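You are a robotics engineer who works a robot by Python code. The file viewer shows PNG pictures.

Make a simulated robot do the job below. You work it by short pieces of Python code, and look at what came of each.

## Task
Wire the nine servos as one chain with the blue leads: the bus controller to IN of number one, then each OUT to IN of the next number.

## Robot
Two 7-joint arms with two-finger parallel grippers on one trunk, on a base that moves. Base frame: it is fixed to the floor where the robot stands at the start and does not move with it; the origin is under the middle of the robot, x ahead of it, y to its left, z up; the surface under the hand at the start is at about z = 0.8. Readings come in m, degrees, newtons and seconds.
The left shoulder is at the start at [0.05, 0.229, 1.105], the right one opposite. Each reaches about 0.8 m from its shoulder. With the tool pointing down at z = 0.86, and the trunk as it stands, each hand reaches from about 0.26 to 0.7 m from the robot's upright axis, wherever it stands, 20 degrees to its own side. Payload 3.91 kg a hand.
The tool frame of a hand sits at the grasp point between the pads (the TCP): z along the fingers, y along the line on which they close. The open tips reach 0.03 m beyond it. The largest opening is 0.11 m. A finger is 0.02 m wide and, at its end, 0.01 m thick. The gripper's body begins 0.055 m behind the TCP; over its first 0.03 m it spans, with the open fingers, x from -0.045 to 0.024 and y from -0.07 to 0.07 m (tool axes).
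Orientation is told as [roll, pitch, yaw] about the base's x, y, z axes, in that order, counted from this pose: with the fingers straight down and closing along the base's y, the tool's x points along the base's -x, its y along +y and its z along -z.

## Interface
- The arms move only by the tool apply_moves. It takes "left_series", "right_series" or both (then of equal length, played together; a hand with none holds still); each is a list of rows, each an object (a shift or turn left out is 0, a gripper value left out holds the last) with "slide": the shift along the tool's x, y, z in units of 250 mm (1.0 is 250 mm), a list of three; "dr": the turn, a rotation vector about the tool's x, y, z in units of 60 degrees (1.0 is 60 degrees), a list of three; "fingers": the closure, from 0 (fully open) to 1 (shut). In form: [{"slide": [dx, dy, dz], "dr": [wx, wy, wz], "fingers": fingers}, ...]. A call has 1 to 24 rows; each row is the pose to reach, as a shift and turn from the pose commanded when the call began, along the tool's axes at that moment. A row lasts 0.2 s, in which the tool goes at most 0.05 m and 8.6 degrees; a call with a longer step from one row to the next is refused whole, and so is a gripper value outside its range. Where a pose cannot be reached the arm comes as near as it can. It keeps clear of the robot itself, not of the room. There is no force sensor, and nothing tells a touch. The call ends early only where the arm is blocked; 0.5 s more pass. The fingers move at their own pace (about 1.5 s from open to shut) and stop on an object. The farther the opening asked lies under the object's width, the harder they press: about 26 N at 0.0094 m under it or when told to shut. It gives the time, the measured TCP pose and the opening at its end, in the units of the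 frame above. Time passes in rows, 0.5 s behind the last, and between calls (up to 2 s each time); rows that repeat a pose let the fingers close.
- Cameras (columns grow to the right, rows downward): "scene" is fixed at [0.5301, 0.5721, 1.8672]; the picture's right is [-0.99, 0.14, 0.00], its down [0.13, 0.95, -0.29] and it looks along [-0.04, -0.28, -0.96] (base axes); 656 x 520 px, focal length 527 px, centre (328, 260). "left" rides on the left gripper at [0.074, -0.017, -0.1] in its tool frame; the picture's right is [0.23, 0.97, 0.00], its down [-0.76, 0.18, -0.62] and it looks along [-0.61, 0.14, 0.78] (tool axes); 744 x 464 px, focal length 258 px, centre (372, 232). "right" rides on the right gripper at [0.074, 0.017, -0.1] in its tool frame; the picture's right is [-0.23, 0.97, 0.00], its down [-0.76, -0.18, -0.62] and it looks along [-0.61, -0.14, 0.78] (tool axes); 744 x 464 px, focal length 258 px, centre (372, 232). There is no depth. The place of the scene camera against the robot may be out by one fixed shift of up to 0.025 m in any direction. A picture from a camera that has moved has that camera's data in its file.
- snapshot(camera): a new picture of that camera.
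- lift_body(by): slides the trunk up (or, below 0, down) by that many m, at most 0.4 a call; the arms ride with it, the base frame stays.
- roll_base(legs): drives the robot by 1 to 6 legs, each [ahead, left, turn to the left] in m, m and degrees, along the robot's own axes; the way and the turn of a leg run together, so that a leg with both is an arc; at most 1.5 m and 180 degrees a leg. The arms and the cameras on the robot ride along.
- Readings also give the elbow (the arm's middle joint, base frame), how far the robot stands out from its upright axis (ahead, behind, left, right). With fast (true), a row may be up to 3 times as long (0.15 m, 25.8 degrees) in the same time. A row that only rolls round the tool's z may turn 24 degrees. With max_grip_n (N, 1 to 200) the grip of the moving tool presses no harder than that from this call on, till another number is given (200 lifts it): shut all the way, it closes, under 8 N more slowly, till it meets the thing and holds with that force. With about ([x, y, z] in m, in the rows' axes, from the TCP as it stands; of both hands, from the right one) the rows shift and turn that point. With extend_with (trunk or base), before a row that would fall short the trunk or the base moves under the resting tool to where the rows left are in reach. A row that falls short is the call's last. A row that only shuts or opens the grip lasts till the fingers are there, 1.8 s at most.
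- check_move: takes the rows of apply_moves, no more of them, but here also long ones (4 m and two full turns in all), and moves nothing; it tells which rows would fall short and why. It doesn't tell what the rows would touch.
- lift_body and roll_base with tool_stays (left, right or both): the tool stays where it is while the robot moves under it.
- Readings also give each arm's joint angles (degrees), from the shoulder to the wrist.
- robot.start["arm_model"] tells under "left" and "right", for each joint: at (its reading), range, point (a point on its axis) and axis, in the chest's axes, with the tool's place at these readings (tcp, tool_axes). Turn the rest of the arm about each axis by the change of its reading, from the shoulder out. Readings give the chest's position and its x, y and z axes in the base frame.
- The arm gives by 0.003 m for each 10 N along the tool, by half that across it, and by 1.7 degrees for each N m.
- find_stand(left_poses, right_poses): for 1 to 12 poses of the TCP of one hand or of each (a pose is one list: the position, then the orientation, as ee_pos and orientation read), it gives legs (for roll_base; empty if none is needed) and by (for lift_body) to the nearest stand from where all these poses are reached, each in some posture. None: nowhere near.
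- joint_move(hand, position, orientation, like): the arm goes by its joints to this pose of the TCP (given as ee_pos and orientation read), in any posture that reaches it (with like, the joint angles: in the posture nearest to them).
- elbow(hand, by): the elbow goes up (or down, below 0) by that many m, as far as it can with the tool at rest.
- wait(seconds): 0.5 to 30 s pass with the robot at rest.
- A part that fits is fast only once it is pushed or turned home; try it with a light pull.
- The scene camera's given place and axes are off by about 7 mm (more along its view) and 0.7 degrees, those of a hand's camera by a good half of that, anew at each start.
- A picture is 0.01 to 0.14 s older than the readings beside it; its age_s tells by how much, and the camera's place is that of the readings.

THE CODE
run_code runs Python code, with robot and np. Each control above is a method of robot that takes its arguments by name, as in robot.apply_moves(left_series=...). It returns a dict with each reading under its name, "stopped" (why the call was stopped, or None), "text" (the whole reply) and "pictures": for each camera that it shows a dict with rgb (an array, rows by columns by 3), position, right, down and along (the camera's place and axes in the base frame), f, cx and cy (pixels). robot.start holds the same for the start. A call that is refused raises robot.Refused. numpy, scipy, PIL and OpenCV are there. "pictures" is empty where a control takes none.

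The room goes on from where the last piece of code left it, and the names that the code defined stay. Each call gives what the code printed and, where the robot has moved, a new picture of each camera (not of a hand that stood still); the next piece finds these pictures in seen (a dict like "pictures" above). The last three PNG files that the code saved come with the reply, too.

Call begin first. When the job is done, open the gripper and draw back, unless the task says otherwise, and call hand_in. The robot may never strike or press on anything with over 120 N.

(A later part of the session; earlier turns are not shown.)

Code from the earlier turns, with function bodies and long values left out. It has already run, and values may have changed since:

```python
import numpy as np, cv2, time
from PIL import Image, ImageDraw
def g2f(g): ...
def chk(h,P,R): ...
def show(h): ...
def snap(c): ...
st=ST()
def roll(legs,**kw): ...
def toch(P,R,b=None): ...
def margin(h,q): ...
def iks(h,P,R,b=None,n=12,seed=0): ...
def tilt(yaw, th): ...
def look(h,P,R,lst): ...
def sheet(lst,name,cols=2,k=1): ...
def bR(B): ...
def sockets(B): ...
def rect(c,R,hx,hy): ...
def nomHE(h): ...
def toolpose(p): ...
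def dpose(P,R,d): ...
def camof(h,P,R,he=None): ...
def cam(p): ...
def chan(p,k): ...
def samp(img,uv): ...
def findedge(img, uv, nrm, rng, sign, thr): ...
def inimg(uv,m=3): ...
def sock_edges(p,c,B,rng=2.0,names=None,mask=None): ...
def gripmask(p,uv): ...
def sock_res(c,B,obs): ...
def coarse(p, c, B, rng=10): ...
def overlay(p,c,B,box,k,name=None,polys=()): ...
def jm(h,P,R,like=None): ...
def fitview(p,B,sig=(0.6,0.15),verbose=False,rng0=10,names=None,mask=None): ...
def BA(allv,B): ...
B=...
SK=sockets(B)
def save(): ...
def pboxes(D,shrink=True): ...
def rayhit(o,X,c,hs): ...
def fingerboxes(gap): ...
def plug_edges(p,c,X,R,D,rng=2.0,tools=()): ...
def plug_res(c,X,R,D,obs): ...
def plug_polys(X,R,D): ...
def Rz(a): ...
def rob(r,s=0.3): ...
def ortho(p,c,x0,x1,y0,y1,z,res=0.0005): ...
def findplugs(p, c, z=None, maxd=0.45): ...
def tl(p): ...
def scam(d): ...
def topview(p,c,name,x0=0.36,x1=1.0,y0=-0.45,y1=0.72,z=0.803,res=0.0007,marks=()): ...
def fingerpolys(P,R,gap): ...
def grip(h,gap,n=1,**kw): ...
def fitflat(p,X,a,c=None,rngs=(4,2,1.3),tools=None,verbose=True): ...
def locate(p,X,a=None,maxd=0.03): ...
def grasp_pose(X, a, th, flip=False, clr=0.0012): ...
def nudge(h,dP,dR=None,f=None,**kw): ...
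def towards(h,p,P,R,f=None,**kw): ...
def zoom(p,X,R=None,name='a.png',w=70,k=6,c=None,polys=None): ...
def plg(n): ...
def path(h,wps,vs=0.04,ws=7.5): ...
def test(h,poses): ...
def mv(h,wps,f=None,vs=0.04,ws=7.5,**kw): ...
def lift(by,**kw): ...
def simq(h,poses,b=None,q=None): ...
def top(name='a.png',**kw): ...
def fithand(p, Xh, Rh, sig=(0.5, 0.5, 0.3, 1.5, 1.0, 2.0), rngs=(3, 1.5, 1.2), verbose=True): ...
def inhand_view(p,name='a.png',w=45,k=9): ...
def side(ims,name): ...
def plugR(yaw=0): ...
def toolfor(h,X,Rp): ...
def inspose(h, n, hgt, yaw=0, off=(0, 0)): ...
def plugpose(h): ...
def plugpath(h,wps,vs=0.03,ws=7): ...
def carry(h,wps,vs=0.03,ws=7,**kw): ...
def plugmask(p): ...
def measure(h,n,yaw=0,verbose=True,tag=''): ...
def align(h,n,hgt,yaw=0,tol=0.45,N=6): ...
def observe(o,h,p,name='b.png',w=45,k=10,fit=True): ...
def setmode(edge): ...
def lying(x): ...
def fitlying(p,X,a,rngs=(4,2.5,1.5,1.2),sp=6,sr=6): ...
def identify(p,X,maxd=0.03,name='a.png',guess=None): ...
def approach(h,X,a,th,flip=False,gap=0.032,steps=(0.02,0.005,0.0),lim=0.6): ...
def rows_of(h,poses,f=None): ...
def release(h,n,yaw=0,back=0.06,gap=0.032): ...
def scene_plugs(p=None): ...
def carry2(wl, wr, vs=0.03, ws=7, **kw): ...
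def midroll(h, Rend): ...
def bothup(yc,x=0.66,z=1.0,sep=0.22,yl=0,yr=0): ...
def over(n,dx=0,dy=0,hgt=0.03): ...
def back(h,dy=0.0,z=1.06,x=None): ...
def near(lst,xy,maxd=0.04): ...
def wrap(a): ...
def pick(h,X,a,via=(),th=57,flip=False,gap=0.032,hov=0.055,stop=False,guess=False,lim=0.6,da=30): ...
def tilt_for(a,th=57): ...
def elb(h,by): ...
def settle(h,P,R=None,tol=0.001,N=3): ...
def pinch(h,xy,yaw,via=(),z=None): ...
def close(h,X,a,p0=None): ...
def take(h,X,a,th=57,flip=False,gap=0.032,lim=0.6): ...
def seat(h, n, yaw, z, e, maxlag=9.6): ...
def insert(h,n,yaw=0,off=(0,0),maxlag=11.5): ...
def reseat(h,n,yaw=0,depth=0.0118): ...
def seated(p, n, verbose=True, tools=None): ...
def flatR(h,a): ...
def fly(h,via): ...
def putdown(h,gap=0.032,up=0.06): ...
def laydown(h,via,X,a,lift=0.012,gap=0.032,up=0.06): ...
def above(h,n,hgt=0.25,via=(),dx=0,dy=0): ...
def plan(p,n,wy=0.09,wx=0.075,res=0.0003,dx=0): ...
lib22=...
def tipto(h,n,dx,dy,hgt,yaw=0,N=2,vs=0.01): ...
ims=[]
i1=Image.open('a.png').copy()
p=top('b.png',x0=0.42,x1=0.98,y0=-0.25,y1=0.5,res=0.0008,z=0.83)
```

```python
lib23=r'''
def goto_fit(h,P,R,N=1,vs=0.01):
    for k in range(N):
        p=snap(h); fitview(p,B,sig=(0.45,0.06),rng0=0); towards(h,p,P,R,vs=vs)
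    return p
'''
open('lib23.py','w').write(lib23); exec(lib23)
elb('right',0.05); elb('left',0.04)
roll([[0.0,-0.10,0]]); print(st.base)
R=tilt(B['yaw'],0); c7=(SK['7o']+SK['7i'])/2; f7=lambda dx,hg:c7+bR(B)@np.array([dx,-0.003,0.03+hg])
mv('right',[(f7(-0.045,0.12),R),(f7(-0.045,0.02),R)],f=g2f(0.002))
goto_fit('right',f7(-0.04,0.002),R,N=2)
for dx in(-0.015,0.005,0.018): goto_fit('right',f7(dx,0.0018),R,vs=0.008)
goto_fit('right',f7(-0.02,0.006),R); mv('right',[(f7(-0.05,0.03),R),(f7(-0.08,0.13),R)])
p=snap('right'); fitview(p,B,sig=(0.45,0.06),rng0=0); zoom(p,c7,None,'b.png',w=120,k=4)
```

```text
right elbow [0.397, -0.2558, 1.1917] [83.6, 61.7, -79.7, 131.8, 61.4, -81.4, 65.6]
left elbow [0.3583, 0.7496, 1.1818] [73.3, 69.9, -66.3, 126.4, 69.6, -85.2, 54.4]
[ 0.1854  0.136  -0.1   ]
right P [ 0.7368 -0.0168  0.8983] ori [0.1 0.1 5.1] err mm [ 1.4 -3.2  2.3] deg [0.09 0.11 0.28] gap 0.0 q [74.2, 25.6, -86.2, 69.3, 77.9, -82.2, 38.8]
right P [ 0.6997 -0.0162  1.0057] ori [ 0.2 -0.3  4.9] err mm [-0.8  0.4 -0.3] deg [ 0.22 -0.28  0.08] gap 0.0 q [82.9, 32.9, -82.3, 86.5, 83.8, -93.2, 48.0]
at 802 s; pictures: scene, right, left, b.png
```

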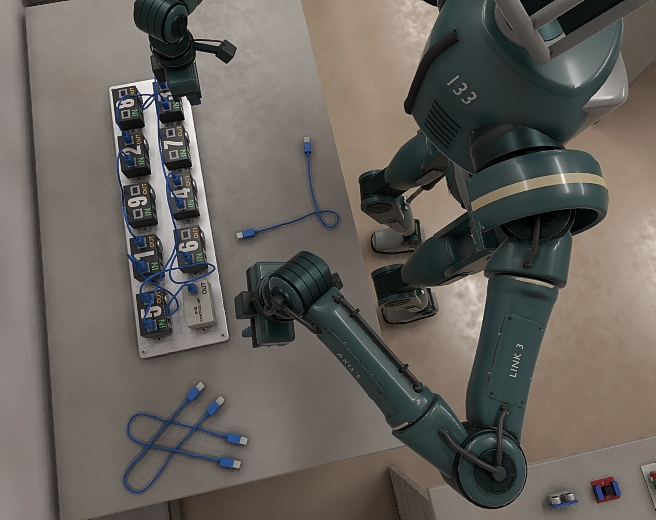

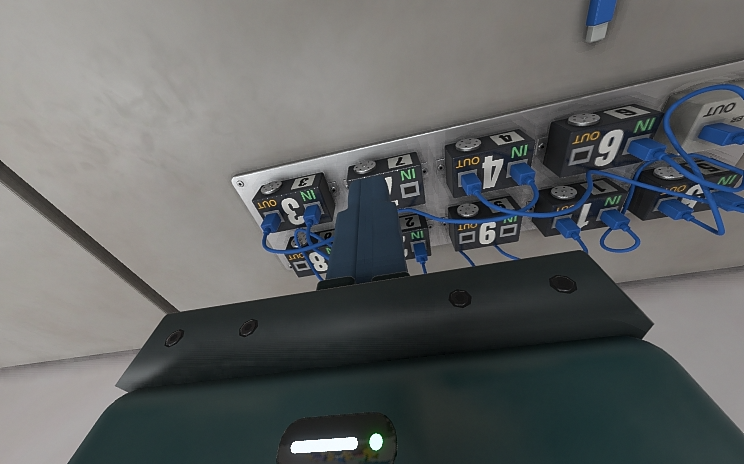

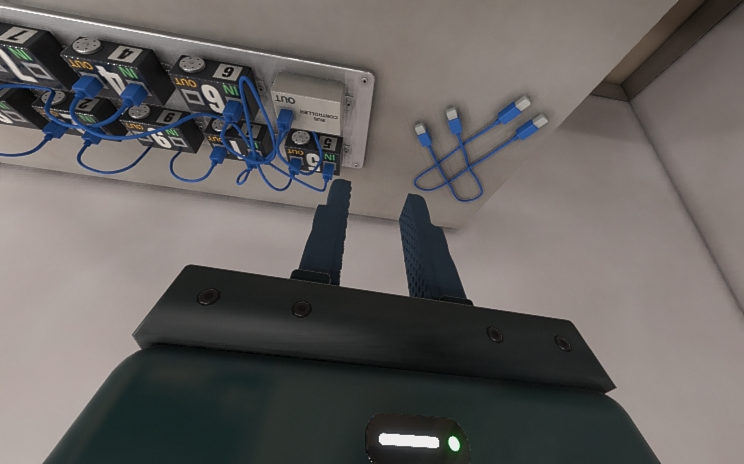

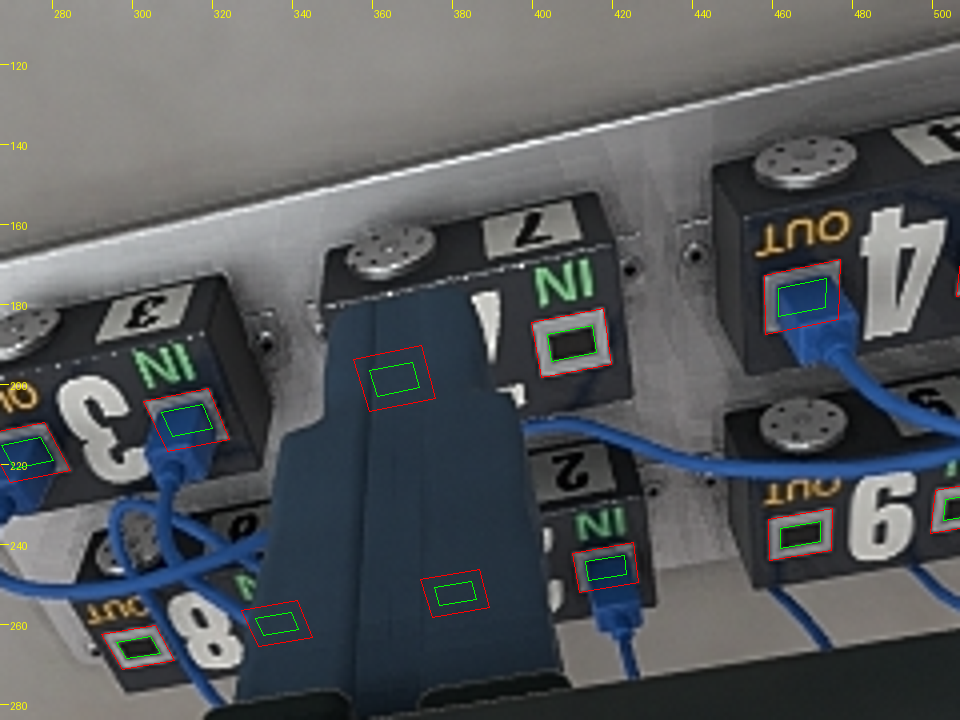

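```python
mv('right',[([0.62,-0.05,1.03],None)],f=g2f(0.03))
roll([[-0.04,0.10,0]]); print(st.base)
X,a=pick('right',[0.497,0.003],-90,th=0,flip=False,gap=0.03)
p=laydown('right',[(0.50,0.05,-75,0.08),(0.53,0.17,-30,0.14),(0.58,0.27,10,0.09)],[0.635,0.305],10,lift=0.018)
mv('right',[([0.60,0.15,1.0],None),([0.58,0.0,1.03],tilt(90,0))])
p=top('b.png',x0=0.38,x1=0.80,y0=-0.1,y1=0.6,res=0.001,z=0.804); sp=scene_plugs(p); print([q for q in sp if q[0][0]<0.69])
```

```text
right P [ 0.6182 -0.0508  1.0278] ori [ 0.2 -0.4  4.9] err mm [-1.8 -0.8 -2.2] deg [ 0.23 -0.38  0.08] gap 0.0297 q [82.4, 46.8, -79.2, 109.3, 86.7, -96.3, 56.8]
[0.1422 0.2333 0.    ]
right P [0.4964 0.0128 0.8859] ori [ -0.1  -0.3 -90.1] err mm [-0.6 -2.2 -1.7] deg [-0.3  0.1 -0.1] gap 0.0297 q [60.2, 57.9, -83.0, 121.7, 67.0, -83.0, 154.4]
flat [497.5   5.3 267.6  -0.    0.1] rms 0.15 n 47
edge [497.4   2.5 267.1   1.7   9.1] rms 0.39 n 30
grasp err [ 1.3  0.6 -0.1] plug (array([497.9,   6.4, 267.6,   1.4,  -2. ]), 0.27, 56)
gap 0.0141 fit (array([498.9,   6.1, 267.6,   1. ,  -0. ]), 0.16, 20) in tool [-11.    0.6  25.6] angle -89.2
right P [0.6237 0.2998 0.8497] ori [-0.2  0.6 10.1] err mm [-0.6 -2.8 -1. ] deg [-0.12  0.39  0.1 ] gap 0.0141 q [69.1, -3.5, -91.7, 59.0, 72.4, -79.6, 54.4]
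right P [0.5784 0.     1.029 ] ori [-0.1 -0.1 90. ] err mm [-1.6  0.  -1. ] deg [ 0.1 -0.1 -0. ] gap 0.032 q [84.9, 54.2, -82.3, 109.3, 88.4, -94.3, -35.3]
[(array([0.634, 0.301, 0.807]), 8), (array([0.635, 0.2  , 0.807]), 352)]
at 825 s; pictures: scene, right, left, a.png, b.png
```

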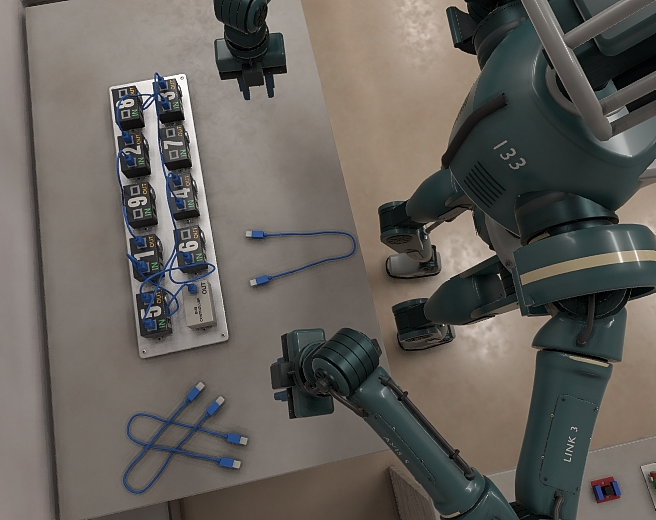

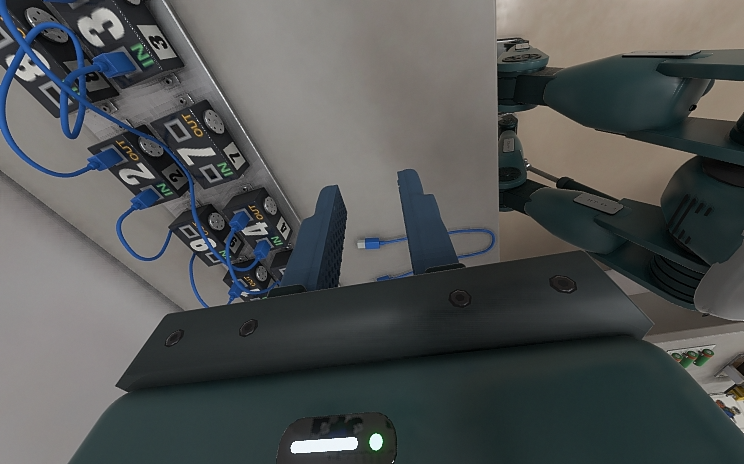

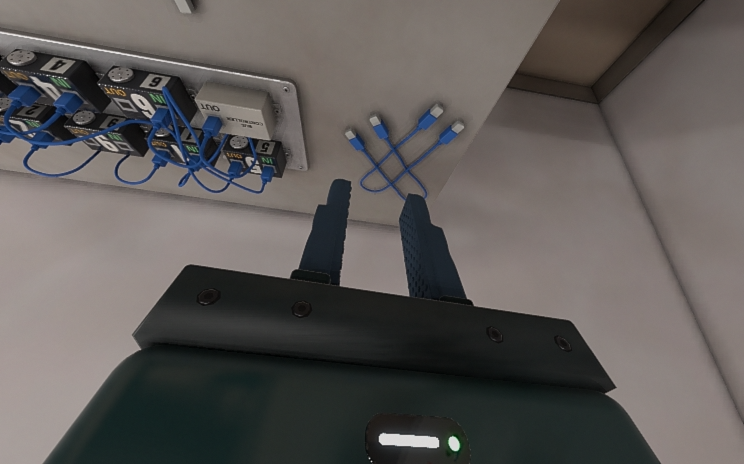

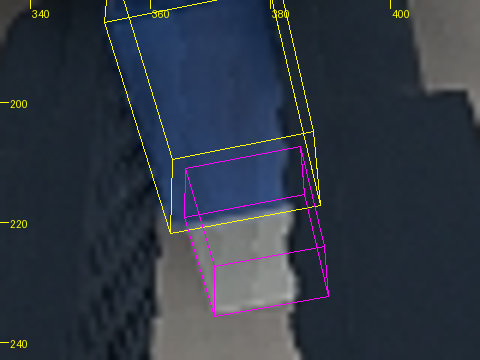

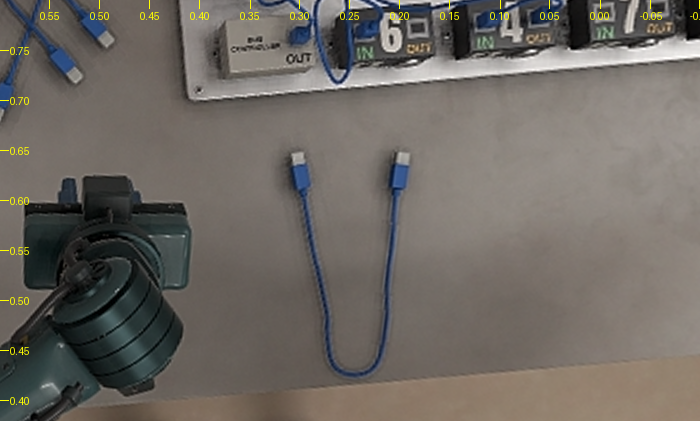

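```python
X,a=pick('right',[0.635,0.2],-6,via=[([0.60,0.12,0.97],tilt(175,-45))]); i2=Image.open('a.png').copy()
carry('right',[(X+[0,0,0.02],None),([0.655,0.115,0.85],Rz(12))])
X,a=identify(snap('right'),[0.634,0.301],maxd=0.04,name=None) if 0 else near(scene_plugs(),[0.634,0.301]); print(X,a)
X,a=pick('left',X,a,via=[([0.58,0.45,1.0],tilt(-90,0)),([0.58,0.38,0.97],tilt(195,-45))]); side([Image.open('a.png'),i2],'a.png')
carry('left',[(X+[0,0,0.05],None)])
bothup(0.21,x=0.64,z=1.02,sep=0.21)
```

```text
right P [0.6001 0.2022 0.8806] ori [  0.   56.7 174.1] err mm [-0.9 -1.4 -0.9] deg [0.03 0.3  0.1 ] gap 0.032 q [72.7, 14.3, -116.4, 106.8, 10.2, -91.5, -61.5]
flat [634.1 200.5 350.9   0.4   0. ] rms 0.16 n 48
edge [632.8 200.8 352.8   2.4  -8.4] rms 0.34 n 37
grasp err [-0.9 -0.2 -0. ] plug (array([635.6, 200.8, 351. ,   1. ,   1.9]), 0.18, 57)
gap 0.0139 fit (array([635.8, 200. , 351.7,   0.5,   0.1]), 0.15, 30) in tool [ 3.1  0.5 40.5] angle 32.8
right P [0.6164 0.1062 0.8697] ori [   0.3   57.  -168.1] err mm [-3.5 -1.9  0.3] deg [-0.21  0.18 -0.35] gap 0.0139 q [78.2, 38.0, -126.0, 114.6, -7.4, -63.1, -66.3]
[0.633 0.303 0.807] 36
left P [0.6068 0.2836 0.8809] ori [  -0.1   57.1 -143.8] err mm [ 1.5  0.7 -0.6] deg [ 0.1  -0.05  0.28] gap 0.0318 q [68.0, 4.8, -108.1, 91.3, 23.3, -110.4, -50.9]
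flat [632.6 305.4  36.3  -0.8   1.5] rms 0.19 n 38
edge [631.3 305.   35.1   1.   17. ] rms 0.43 n 35
grasp err [-0.3  0.2  0.2] plug (array([633.5, 304.5,  36.4,   0.9,  -3.7]), 0.33, 53)
gap 0.0138 fit (array([633.6, 304.9,  36.4,   0.6,   0.1]), 0.17, 28) in tool [ 2.3 -0.1 39.9] angle 32.4
left P [0.6079 0.2862 0.877 ] ori [   0.    57.  -143.9] err mm [ 2.5  2.1 -0.1] deg [ 0.07 -0.12  0.18] gap 0.0138 q [67.3, 5.5, -108.0, 91.6, 22.3, -110.0, -51.1]
left P [0.6195 0.3133 1.053 ] ori [  0.2 -32.6   5.1] err mm [-1.1 -0.2 -1.9] deg [ 0.18 -0.18  0.39] gap 0.0138 q [73.0, 26.9, -70.0, 114.8, 47.2, -104.0, 79.8]
right P [0.6215 0.1036 1.0558] ori [ -0.2 -32.7   5. ] err mm [0.8 0.7 0.1] deg [-0.17  0.06  0.07] gap 0.014 q [74.1, 41.4, -70.0, 120.6, 53.5, -92.3, 67.0]
at 852 s; pictures: scene, right, left, a.png
```

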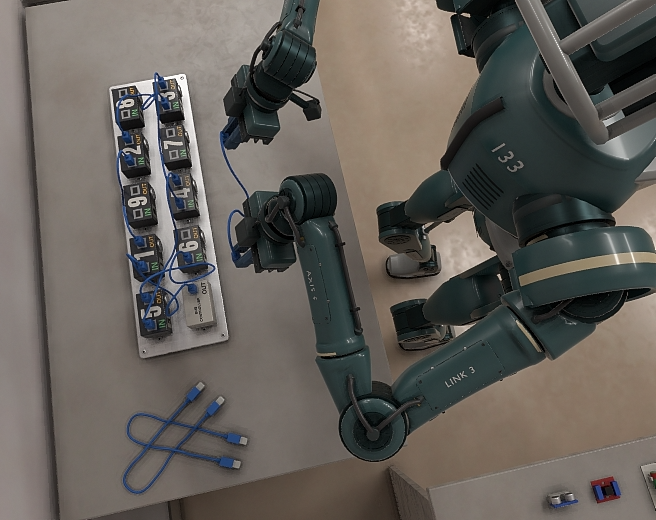

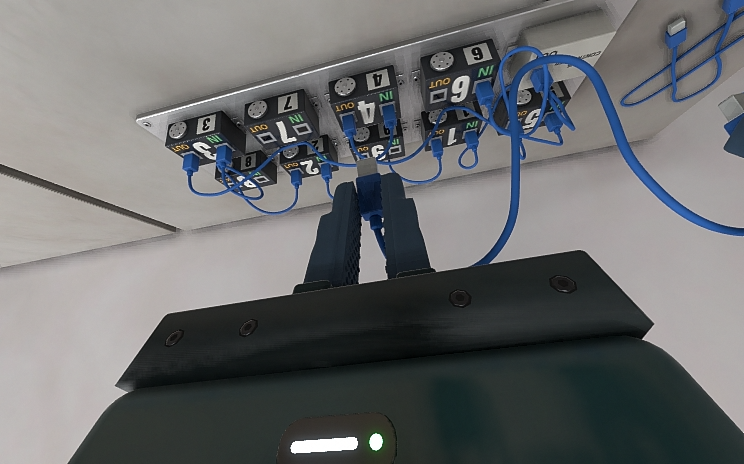

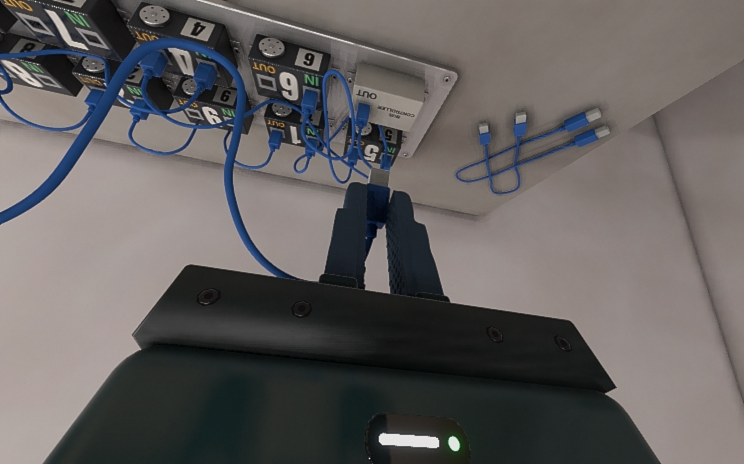

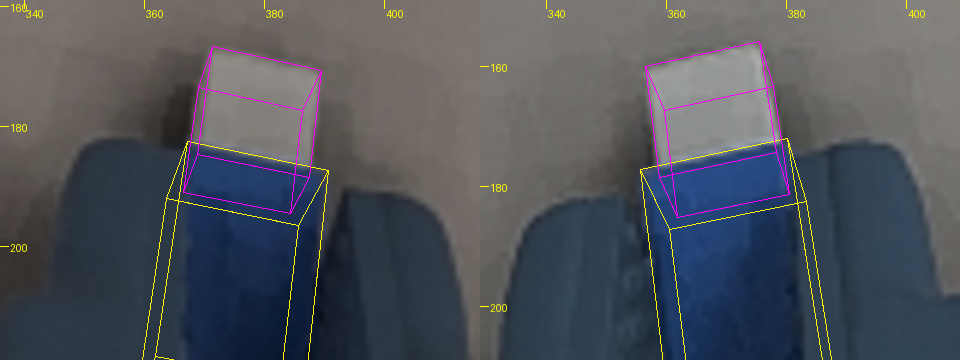

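```python
roll([[0.01,-0.125,0]]); print(st.base)
carry2([(over('6o',-0.07,0,0.12),plugR(0)),(over('6o',-0.06,0,0.02),None)],[(over('7i',-0.07,0,0.12),plugR(0)),(over('7i',-0.06,0,0.02),None)])
carry2([(over('6o',0,0,0.015),None)],[(over('7i',0,0,0.015),None)],vs=0.015)
```

```text
[ 0.1519  0.1091 -0.2   ]
left P [0.6835 0.1871 0.9125] ori [ -0.1 -32.3   5. ] err mm [ 0.1 -4.4 -1.2] deg [-0.09  0.1   0.12] gap 0.0138 q [61.2, 25.6, -78.3, 97.7, 33.2, -83.2, 75.6]
right P [0.6996 0.0142 0.9159] ori [ -0.2 -32.7   4.9] err mm [0.9 2.4 1.4] deg [-0.17  0.06 -0.03] gap 0.014 q [63.1, 29.8, -78.9, 97.1, 37.6, -74.5, 64.1]
left P [0.7439 0.1947 0.9078] ori [ -0.1 -32.3   5. ] err mm [ 0.7 -1.8 -0.9] deg [-0.09  0.1   0.12] gap 0.0138 q [64.2, 22.0, -77.6, 83.5, 36.5, -75.9, 68.1]
right P [0.7581 0.0192 0.9117] ori [ -0.2 -32.7   4.9] err mm [-0.4  2.4  2.2] deg [-0.17  0.06 -0.03] gap 0.014 q [66.0, 23.5, -78.7, 81.3, 41.2, -68.4, 56.7]
at 859 s; pictures: scene, right, left
```

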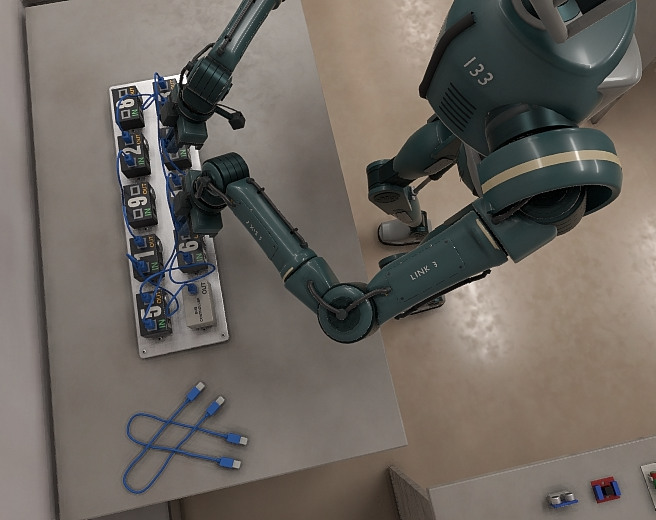

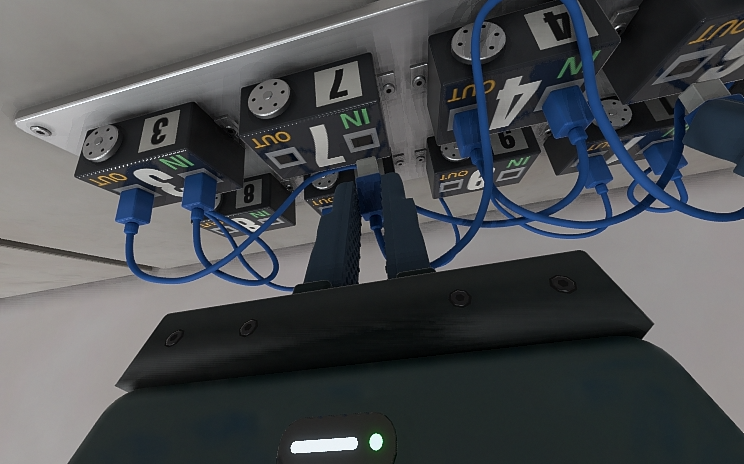

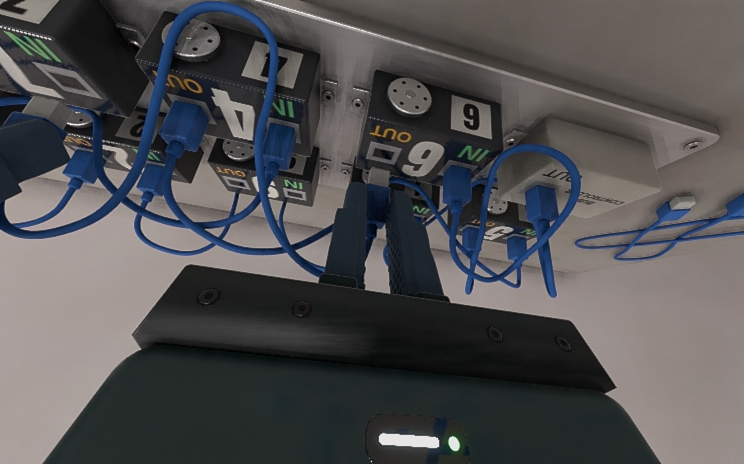

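```python
p=insert('left','6o',0,off=(-0.00025,0)); grip('left',0.032)
p=insert('right','7i',0,off=(-0.00025,0))
p=release('right','7i'); seated(p,'7i'); i2=Image.open('a.png').copy(); p=release('left','6o'); seated(p,'6o'); side([Image.open('a.png'),i2],'a.png')
back('left',0.16); back('right',-0.12)
```

```text
aligned [-0.43  0.27  4.55] [-0.1  0.1 -0.3] n 218
in hand d [ 0.09 -0.02  0.07  0.74 -0.34 -0.06] n 26 rms 0.15
push [(2.0, 2.0), (-0.5, -1.1), (-3.0, -2.1), (-5.5, -3.3), (-8.0, -5.7), (-10.0, -6.3), (-12.0, -7.2), (-14.0, -7.6), (-16.0, -11.3)]
6o seat [(-18.0, -12.09), (-20.0, -12.09), (-21.7, -12.15)] home [ -0.09  -0.26 -12.15] under pull [ -0.24  -0.23 -12.04]
aligned [-0.25 -0.38  4.3 ] [ 0.4  0.  -0. ] n 224
in hand d [ 0.04  0.19  0.04 -0.73  0.42  0.28] n 28 rms 0.18
push [(1.8, 1.1), (-0.7, -1.0), (-3.2, -2.5), (-5.7, -3.5), (-8.2, -5.8), (-10.2, -6.3), (-12.2, -7.2), (-14.2, -7.9), (-16.2, -11.3)]
7i seat [(-18.2, -12.1), (-20.2, -12.16), (-21.8, -12.18)] home [ -0.16   0.25 -12.18] under pull [ -0.34   0.26 -12.08]
7i housing offset mm [-0.05 -0.12  0.78] n 30 rms 0.14
6o housing offset mm [-0.   -0.35  0.9 ] n 31 rms 0.17
left P [0.5926 0.3534 1.0586] ori [  0.  -32.8   4.4] err mm [ 0.7 -0.8 -1.4] deg [-0.17 -0.17 -0.14] gap 0.0318 q [67.1, 63.3, -61.0, 131.9, 57.3, -90.4, 66.8]
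right P [ 0.5909 -0.1075  1.0609] ori [  0.4 -32.7   4.6] err mm [-1.   0.1  0.9] deg [ 0.15  0.2  -0.09] gap 0.0322 q [69.2, 60.6, -63.9, 131.8, 58.7, -86.7, 61.4]
at 883 s; pictures: scene, right, left, a.png
```

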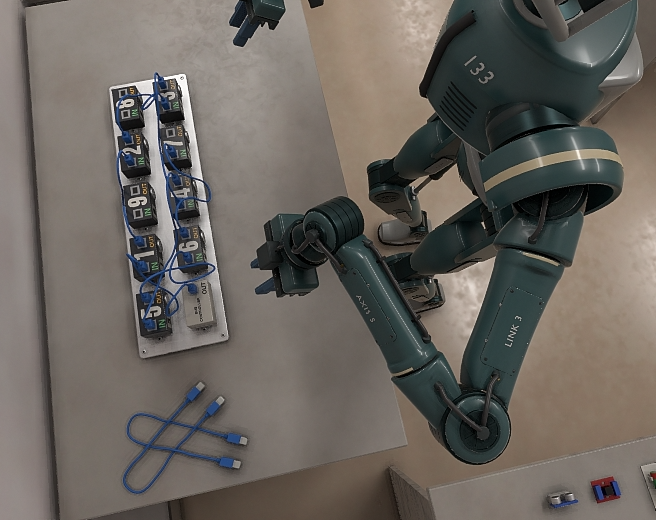

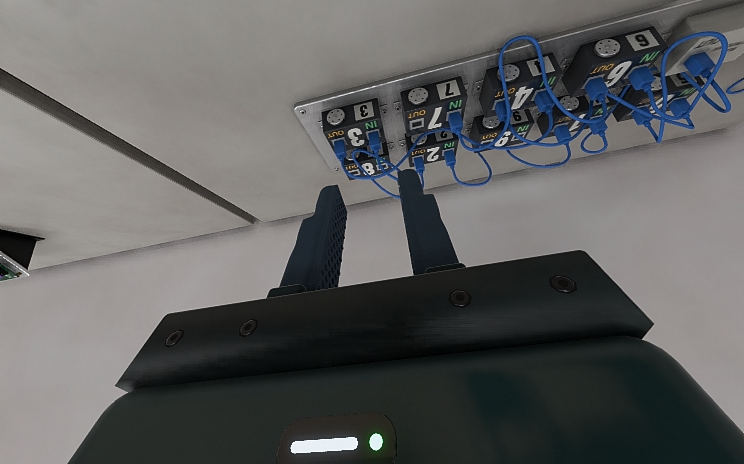

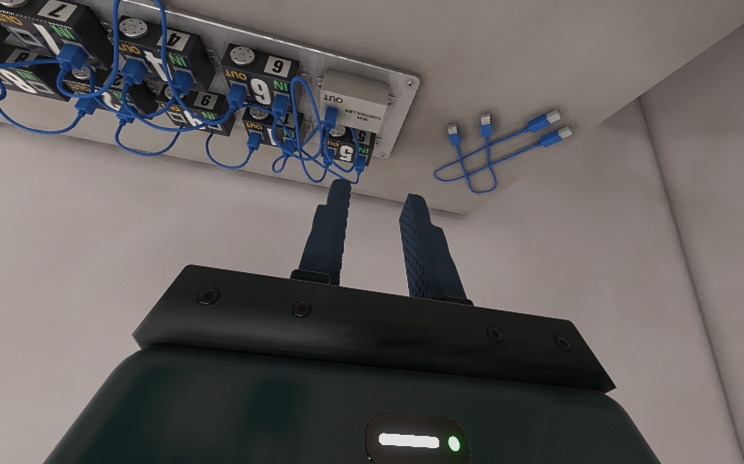

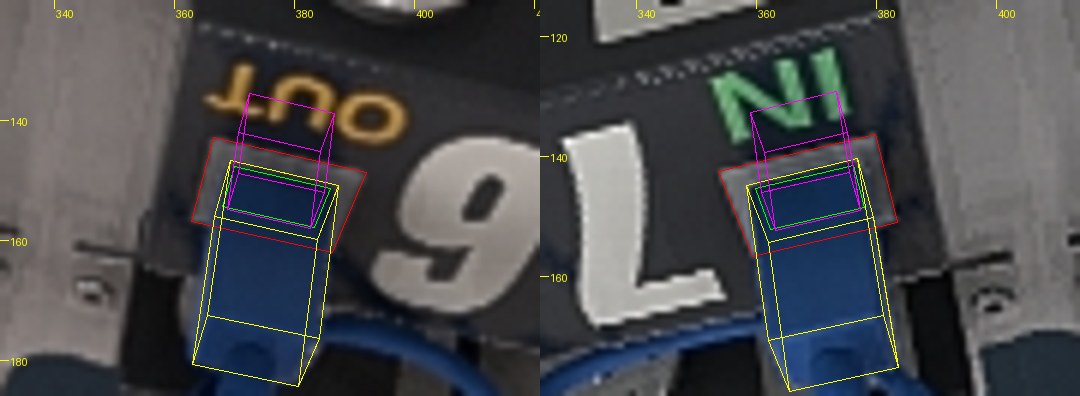

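```python
roll([[0.05,0.26,0]]); print(st.base,st.chest)
mv('right',[([0.62,0.05,1.06],None)])
X,a=plg('H1')
for XX,aa in[(X,a),(np.array([0.80,0.462,0.807]),-122),(plg('I2')[0],-199),(np.array([0.745,0.478,0.807]),-145)]:
    P,R=grasp_pose(XX,aa,0,True); print(chk('left',P,R)[:160])
```

```text
[ 0.2068  0.366  -0.2   ] [0.2044 0.3652 1.2074]
right P [0.6193 0.0495 1.0586] ori [  0.4 -32.7   4.8] err mm [-0.7 -0.5 -1.4] deg [0.08 0.01 0.15] gap 0.0322 q [63.5, 84.1, -59.9, 133.1, 67.7, -70.8, 46.4]
every row is in reach
every row is in reach
every row is in reach
every row is in reach
at 887 s; pictures: scene, right, left
```

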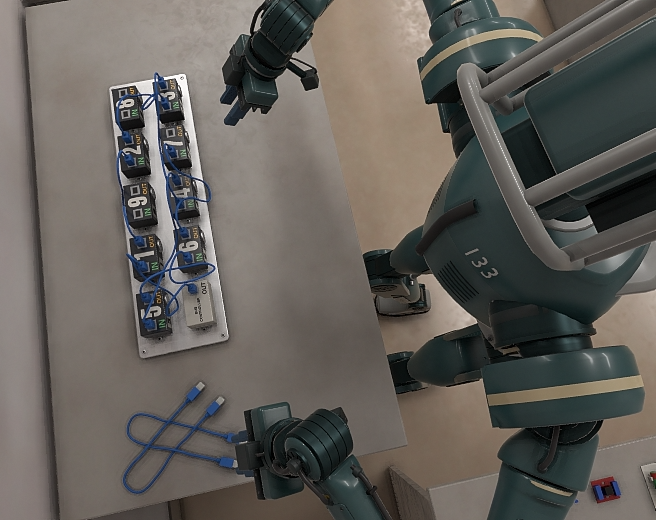

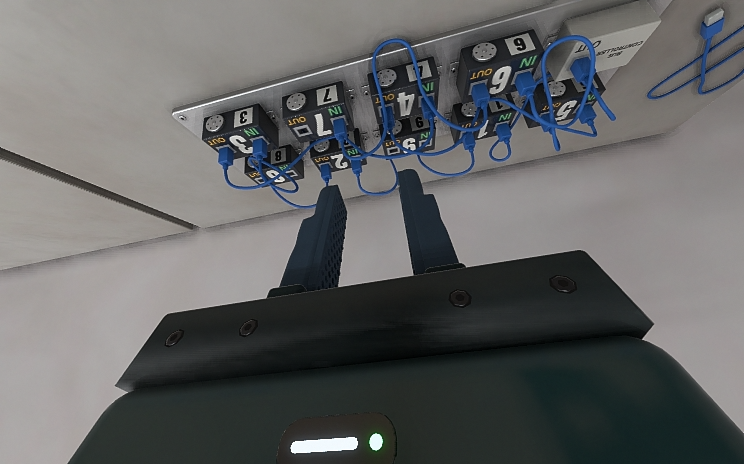

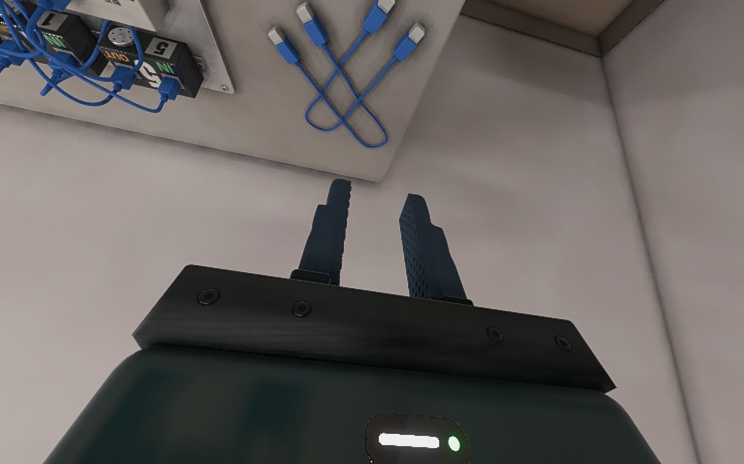

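```python
X,a=plg('H1'); X,a=pick('left',X,a,th=0,flip=True,gap=0.028)
p=laydown('left',[],[0.805,0.465],-120,lift=0.012)
X,a=plg('I2'); X,a=pick('left',X,a,th=0,flip=True,gap=0.028,via=[([0.76,0.55,0.93],tilt(10,0))])
p=laydown('left',[(0.735,0.62,170,0.07),(0.77,0.54,200,0.10),(0.76,0.495,215,0.05)],[0.748,0.48],220,lift=0.015)
mv('left',[([0.72,0.52,0.98],tilt(10,0))],f=0.0)
p=snap('left'); topview(p,cam(p),'a.png',x0=0.66,x1=0.96,y0=0.40,y1=0.70,z=0.804,res=0.0004)
```

```text
left P [0.7745 0.5059 0.8848] ori [ 0.2  0.  42. ] err mm [ 0.1 -1.3 -2.8] deg [ 0.15  0.13 -0.08] gap 0.0278 q [63.5, 19.1, -66.2, 62.7, 61.4, -90.7, 80.4]
flat [765.4 498.8 222.6  -1.1  -1.2] rms 0.12 n 40
edge [765.2 499.1 219.7   4.9   7.4] rms 0.24 n 31
grasp err [1.2 0.1 1.2] plug (array([765.4, 498.9, 222.5,  -0.4,   0.4]), 0.13, 38)
gap 0.0139 fit (array([765.7, 498.9, 223.9,  -0.4,   0.1]), 0.14, 20) in tool [10.8 -0.1 26.8] angle 90.5
left P [0.8127 0.475  0.8476] ori [ 0.1 -0.1 59.8] err mm [2.4 0.7 1.7] deg [-0.18 -0.02 -0.2 ] gap 0.0139 q [65.6, 3.8, -64.3, 34.9, 56.9, -82.9, 87.7]
left P [0.7203 0.6391 0.8882] ori [ -0.1   0.1 -18.8] err mm [0.6 2.3 0.6] deg [-0.06  0.13 -0.23] gap 0.0277 q [59.9, 43.9, -67.5, 82.9, 69.0, -88.2, 16.4]
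flat [709.5 640.9 160.9   0.7  -0.1] rms 0.09 n 39
edge [708.3 641.3 159.7  -3.3   9.3] rms 0.33 n 31
grasp err [ 0.  -0.7  1.1] plug (array([709.2, 640.7, 160.7,   0. ,   0.4]), 0.14, 44)
gap 0.0138 fit (array([709.7, 641.2, 160.8,  -0.5,   0.1]), 0.15, 20) in tool [11.8 -0.1 26.6] angle 90.4
left P [0.7571 0.4874 0.8506] ori [ 0.1 -0.2 39.9] err mm [ 0.  -0.1  1.9] deg [-0.07 -0.38 -0.1 ] gap 0.0138 q [59.7, 17.4, -67.0, 63.4, 58.5, -87.9, 80.7]
left P [0.7167 0.5219 0.982 ] ori [-0.3 -0.2  9.9] err mm [-3.3  1.9  2. ] deg [-0.26 -0.25 -0.1 ] gap 0.1097 q [67.6, 30.6, -63.3, 87.9, 69.8, -103.0, 60.3]
at 910 s; pictures: scene, left, a.png
```

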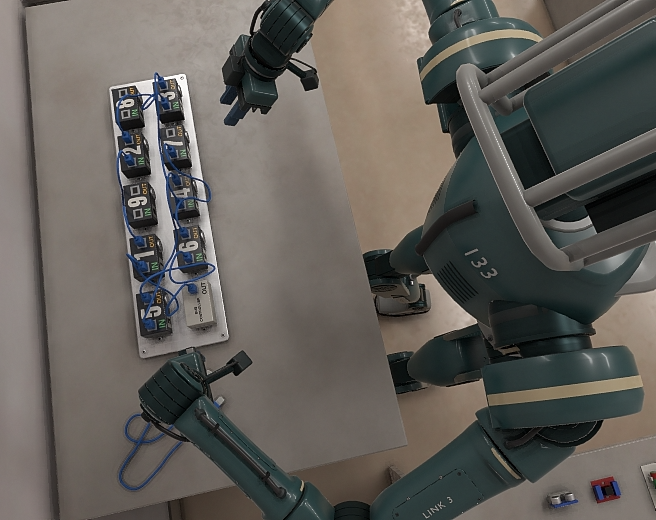

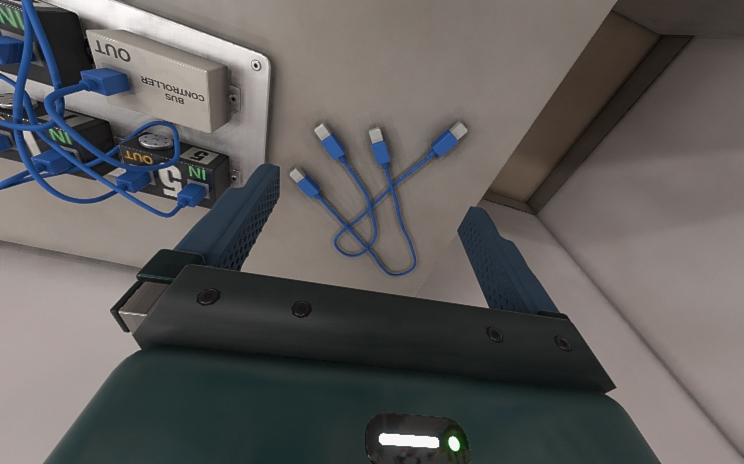

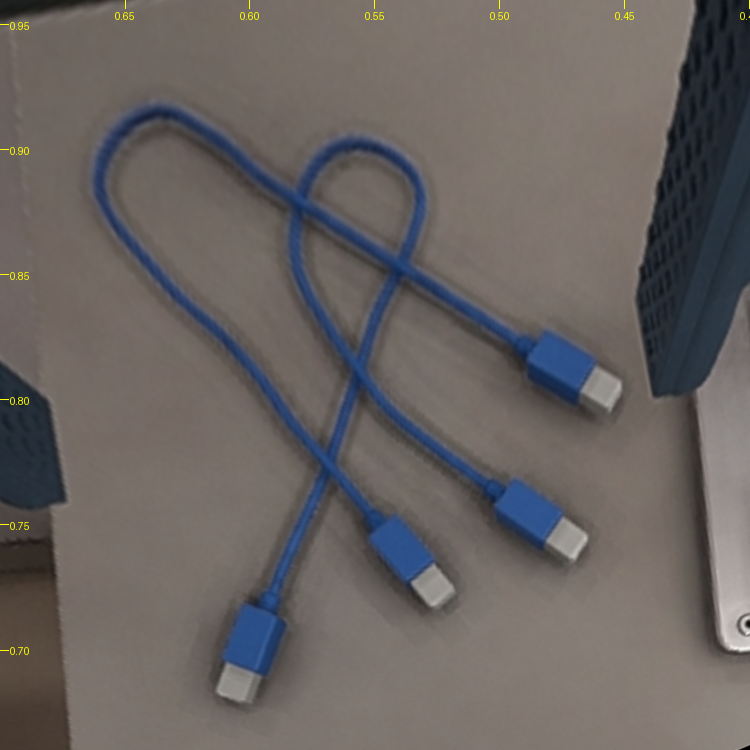

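```python
X,a=identify(p,[0.80,0.468],name=None)
X,a=pick('left',X,a,th=0,flip=False,gap=0.028,via=[([0.76,0.50,0.96],tilt(-60,0))])
fly('left',[(X[0],X[1],a,0.03),(0.79,0.50,-130,0.16),(0.69,0.47,-140,0.18)])
roll([[-0.06,-0.10,0]]); print(st.base)
fly('left',[(0.55,0.33,-120,0.11),(0.50,0.25,-95,0.04)])
top('b.png',x0=0.38,x1=0.98,y0=0.0,y1=0.7,res=0.001,z=0.804)
```

```text
flat [804.6 466.2 237.5  -2.1   2.2] rms 0.12 n 26
edge [804.5 466.  240.2   0.8  -5.3] rms 0.24 n 24
left P [0.8115 0.4771 0.8893] ori [  -0.1   -0.5 -122.8] err mm [0.4 0.8 1.7] deg [-0.37  0.35 -0.26] gap 0.0285 q [73.0, 9.4, -78.3, 43.4, 72.6, -83.8, -89.5]
flat [807.  465.3 238.6   0.    1.4] rms 0.15 n 48
edge [807.9 466.6 240.2   2.2  -7.6] rms 0.32 n 38
grasp err [-0.2  0.6  1.1] plug (array([806.5, 466.5, 238.3,   1.4,   0.9]), 0.19, 51)
gap 0.0141 fit (array([806.7, 465.4, 238.2,   1. ,   0. ]), 0.15, 17) in tool [-12.6  -0.3  26.6] angle -89.1
left P [0.6978 0.479  1.0157] ori [  -0.4    0.2 -140.1] err mm [-2.   1.2  2. ] deg [ 0.15  0.26 -0.1 ] gap 0.0141 q [79.1, 28.3, -75.1, 90.3, 80.1, -99.9, -80.1]
[ 0.1434  0.2659 -0.1   ]
left P [0.4988 0.2626 0.8738] ori [ -0.1   0.  -94.8] err mm [-2.6  0.1  0.1] deg [-0.1   0.01  0.2 ] gap 0.0141 q [58.4, 16.0, -83.1, 103.3, 60.1, -94.3, -10.5]
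at 925 s; pictures: scene, right, left, a.png, b.png
```

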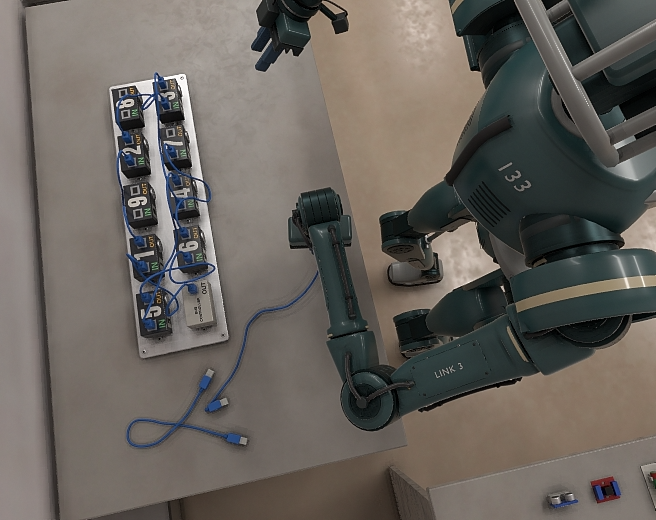

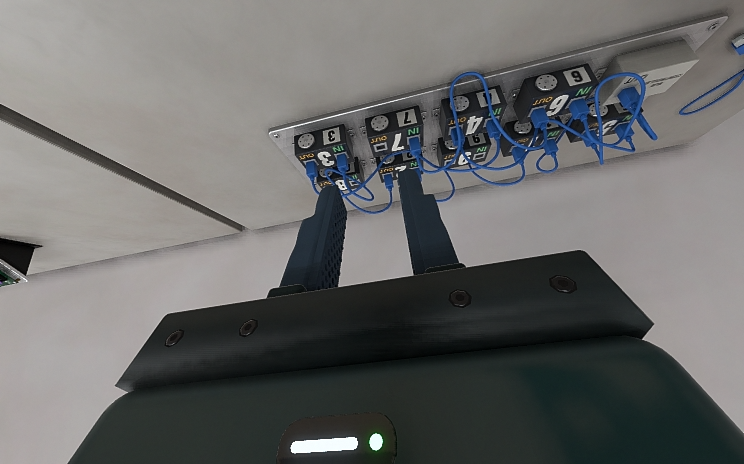

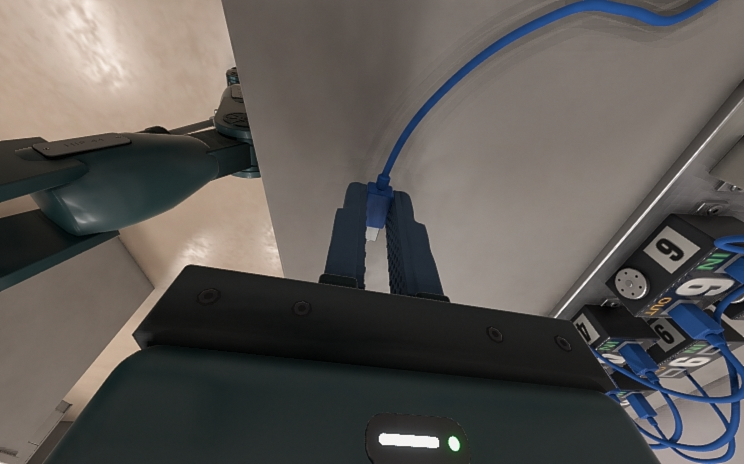

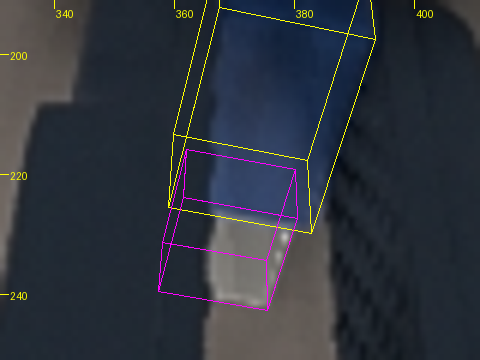

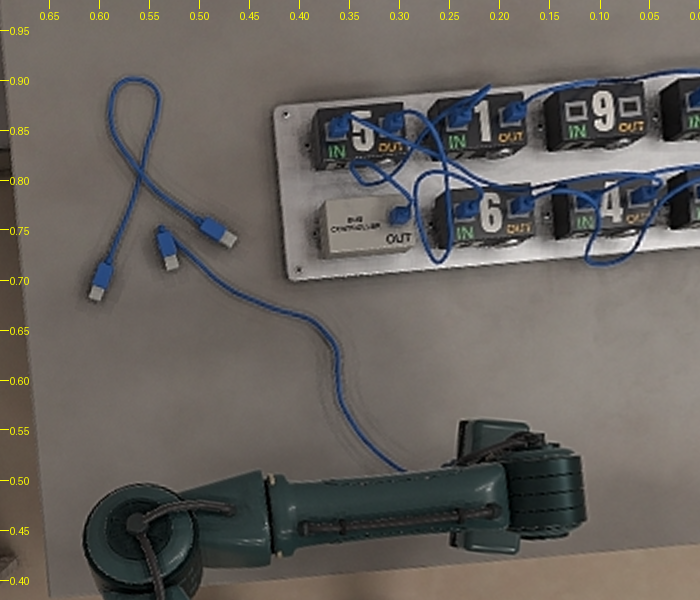

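```python
import inspect
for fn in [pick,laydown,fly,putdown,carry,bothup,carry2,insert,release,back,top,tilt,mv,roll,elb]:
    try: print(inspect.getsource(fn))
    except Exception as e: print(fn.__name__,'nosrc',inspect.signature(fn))
show() if callable(show) and len(inspect.signature(show).parameters)==0 else None
```

```text
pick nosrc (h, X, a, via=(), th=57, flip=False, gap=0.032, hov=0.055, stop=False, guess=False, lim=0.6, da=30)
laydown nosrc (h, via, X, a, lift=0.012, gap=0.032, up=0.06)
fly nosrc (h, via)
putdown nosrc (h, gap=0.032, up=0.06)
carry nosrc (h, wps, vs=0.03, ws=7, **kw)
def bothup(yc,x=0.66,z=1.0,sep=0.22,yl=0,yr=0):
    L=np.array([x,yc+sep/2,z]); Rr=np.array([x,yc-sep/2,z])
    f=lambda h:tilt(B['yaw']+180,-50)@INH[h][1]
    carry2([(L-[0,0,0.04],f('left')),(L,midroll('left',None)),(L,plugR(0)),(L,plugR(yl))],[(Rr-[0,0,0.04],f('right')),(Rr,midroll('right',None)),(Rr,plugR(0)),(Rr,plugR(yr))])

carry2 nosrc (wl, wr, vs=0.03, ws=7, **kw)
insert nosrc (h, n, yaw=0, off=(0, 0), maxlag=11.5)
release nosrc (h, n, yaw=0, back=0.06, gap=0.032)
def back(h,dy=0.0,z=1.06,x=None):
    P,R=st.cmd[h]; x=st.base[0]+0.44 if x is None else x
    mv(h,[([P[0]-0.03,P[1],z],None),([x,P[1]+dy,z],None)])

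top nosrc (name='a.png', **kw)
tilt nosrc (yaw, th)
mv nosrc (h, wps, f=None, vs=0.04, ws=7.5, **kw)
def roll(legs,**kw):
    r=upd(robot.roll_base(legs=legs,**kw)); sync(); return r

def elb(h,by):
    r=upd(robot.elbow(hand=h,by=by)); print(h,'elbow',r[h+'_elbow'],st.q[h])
at 925 s; pictures: none, as the robot has not moved
```

```python
import glob,os
import re
fs=sorted(glob.glob('lib*.py'),key=lambda f:os.path.getmtime(f))
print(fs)
def src(name):
    out=None
    for f in fs:
        t=open(f).read()
        m=re.search(r'^def '+name+r'\(.*?(?=^\S|\Z)',t.replace('\ndef '+name+'(','\ndef '+name+'('),re.S|re.M)
        ms=list(re.finditer(r'^def '+name+r'\(.*\n(?:[ \t].*\n|\n)*',t,re.M))
        if ms: out=(f,ms[-1].group(0))
    return out
for n in ['pick','laydown','fly','putdown','insert','release','top','topview','tilt','grasp_pose','over','above','plan','scene_plugs','tipto','pinch']:
    s=src(n); print('#',n,s[0] if s else None); print(s[1] if s else '')
top('a.png',x0=0.35,x1=1.05,y0=-0.3,y1=0.75,res=0.001,z=0.803)
```

```text
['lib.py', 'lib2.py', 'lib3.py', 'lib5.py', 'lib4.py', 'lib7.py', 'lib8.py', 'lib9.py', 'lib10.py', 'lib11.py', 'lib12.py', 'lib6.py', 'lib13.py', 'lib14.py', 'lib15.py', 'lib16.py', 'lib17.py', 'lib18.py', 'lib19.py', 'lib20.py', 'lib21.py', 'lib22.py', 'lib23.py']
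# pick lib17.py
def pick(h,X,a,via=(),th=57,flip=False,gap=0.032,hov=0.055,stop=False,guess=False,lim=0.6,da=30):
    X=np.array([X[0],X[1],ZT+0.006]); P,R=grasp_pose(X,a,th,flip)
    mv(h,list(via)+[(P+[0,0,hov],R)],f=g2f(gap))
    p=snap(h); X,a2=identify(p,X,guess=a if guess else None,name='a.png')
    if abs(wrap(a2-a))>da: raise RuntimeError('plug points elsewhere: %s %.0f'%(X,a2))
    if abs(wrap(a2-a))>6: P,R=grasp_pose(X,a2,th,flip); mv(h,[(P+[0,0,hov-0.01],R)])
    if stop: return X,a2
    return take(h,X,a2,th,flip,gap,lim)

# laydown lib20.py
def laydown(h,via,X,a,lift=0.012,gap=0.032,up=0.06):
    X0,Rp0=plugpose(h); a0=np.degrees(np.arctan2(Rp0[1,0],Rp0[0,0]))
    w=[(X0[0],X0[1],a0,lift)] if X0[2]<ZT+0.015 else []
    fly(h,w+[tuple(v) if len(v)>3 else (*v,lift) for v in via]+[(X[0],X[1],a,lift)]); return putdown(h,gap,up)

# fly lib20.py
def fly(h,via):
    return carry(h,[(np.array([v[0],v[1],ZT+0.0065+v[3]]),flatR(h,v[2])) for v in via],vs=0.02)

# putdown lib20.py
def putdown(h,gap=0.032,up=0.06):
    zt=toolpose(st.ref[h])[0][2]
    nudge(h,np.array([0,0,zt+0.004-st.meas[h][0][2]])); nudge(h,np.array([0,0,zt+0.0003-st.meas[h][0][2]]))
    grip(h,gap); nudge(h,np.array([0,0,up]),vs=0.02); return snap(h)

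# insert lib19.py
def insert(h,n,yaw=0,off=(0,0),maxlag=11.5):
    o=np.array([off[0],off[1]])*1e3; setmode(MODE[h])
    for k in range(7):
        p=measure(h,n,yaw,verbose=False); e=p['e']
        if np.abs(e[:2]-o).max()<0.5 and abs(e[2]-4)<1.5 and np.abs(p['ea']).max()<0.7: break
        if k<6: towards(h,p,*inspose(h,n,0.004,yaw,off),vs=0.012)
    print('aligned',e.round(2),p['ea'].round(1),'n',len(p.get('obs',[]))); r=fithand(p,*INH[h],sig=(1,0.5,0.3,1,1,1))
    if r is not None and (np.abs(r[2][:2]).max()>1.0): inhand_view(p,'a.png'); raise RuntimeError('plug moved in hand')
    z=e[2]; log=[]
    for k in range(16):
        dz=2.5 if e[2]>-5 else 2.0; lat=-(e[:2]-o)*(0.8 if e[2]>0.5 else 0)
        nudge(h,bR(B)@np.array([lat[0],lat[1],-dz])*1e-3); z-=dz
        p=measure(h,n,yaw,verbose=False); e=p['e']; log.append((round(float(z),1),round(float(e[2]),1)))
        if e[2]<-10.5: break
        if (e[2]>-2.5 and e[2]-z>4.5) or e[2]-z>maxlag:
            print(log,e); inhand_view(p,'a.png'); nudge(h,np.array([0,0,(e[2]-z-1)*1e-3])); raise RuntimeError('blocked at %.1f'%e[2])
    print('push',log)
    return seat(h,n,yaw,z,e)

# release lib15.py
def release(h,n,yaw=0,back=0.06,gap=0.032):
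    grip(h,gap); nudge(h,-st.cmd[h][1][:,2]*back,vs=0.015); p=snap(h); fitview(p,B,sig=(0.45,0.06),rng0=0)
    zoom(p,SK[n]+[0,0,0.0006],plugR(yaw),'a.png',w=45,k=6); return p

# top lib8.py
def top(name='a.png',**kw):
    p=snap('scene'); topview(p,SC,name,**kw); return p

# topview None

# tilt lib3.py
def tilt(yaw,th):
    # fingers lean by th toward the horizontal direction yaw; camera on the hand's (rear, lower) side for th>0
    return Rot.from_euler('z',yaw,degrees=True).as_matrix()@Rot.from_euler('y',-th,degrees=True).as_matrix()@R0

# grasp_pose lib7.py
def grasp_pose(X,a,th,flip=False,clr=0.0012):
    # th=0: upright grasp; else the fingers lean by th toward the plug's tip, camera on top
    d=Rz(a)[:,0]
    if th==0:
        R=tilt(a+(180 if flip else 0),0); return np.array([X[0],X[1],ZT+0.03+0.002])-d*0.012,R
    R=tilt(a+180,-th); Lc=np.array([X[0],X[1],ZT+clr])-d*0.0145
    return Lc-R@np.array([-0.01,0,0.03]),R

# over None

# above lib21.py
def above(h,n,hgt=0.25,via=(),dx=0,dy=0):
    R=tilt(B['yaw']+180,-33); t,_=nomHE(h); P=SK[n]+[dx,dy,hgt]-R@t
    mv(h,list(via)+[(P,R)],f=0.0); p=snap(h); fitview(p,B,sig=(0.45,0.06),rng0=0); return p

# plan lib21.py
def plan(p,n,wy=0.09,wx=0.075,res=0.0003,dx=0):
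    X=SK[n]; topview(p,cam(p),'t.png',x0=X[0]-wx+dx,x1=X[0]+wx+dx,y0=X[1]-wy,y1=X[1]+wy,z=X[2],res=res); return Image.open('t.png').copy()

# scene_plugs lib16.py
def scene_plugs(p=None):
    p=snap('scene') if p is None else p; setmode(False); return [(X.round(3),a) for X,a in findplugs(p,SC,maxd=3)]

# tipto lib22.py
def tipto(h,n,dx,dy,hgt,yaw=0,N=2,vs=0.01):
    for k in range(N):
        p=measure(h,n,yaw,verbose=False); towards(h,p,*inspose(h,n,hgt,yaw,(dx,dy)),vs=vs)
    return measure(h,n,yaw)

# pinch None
at 925 s; pictures: a.png
```

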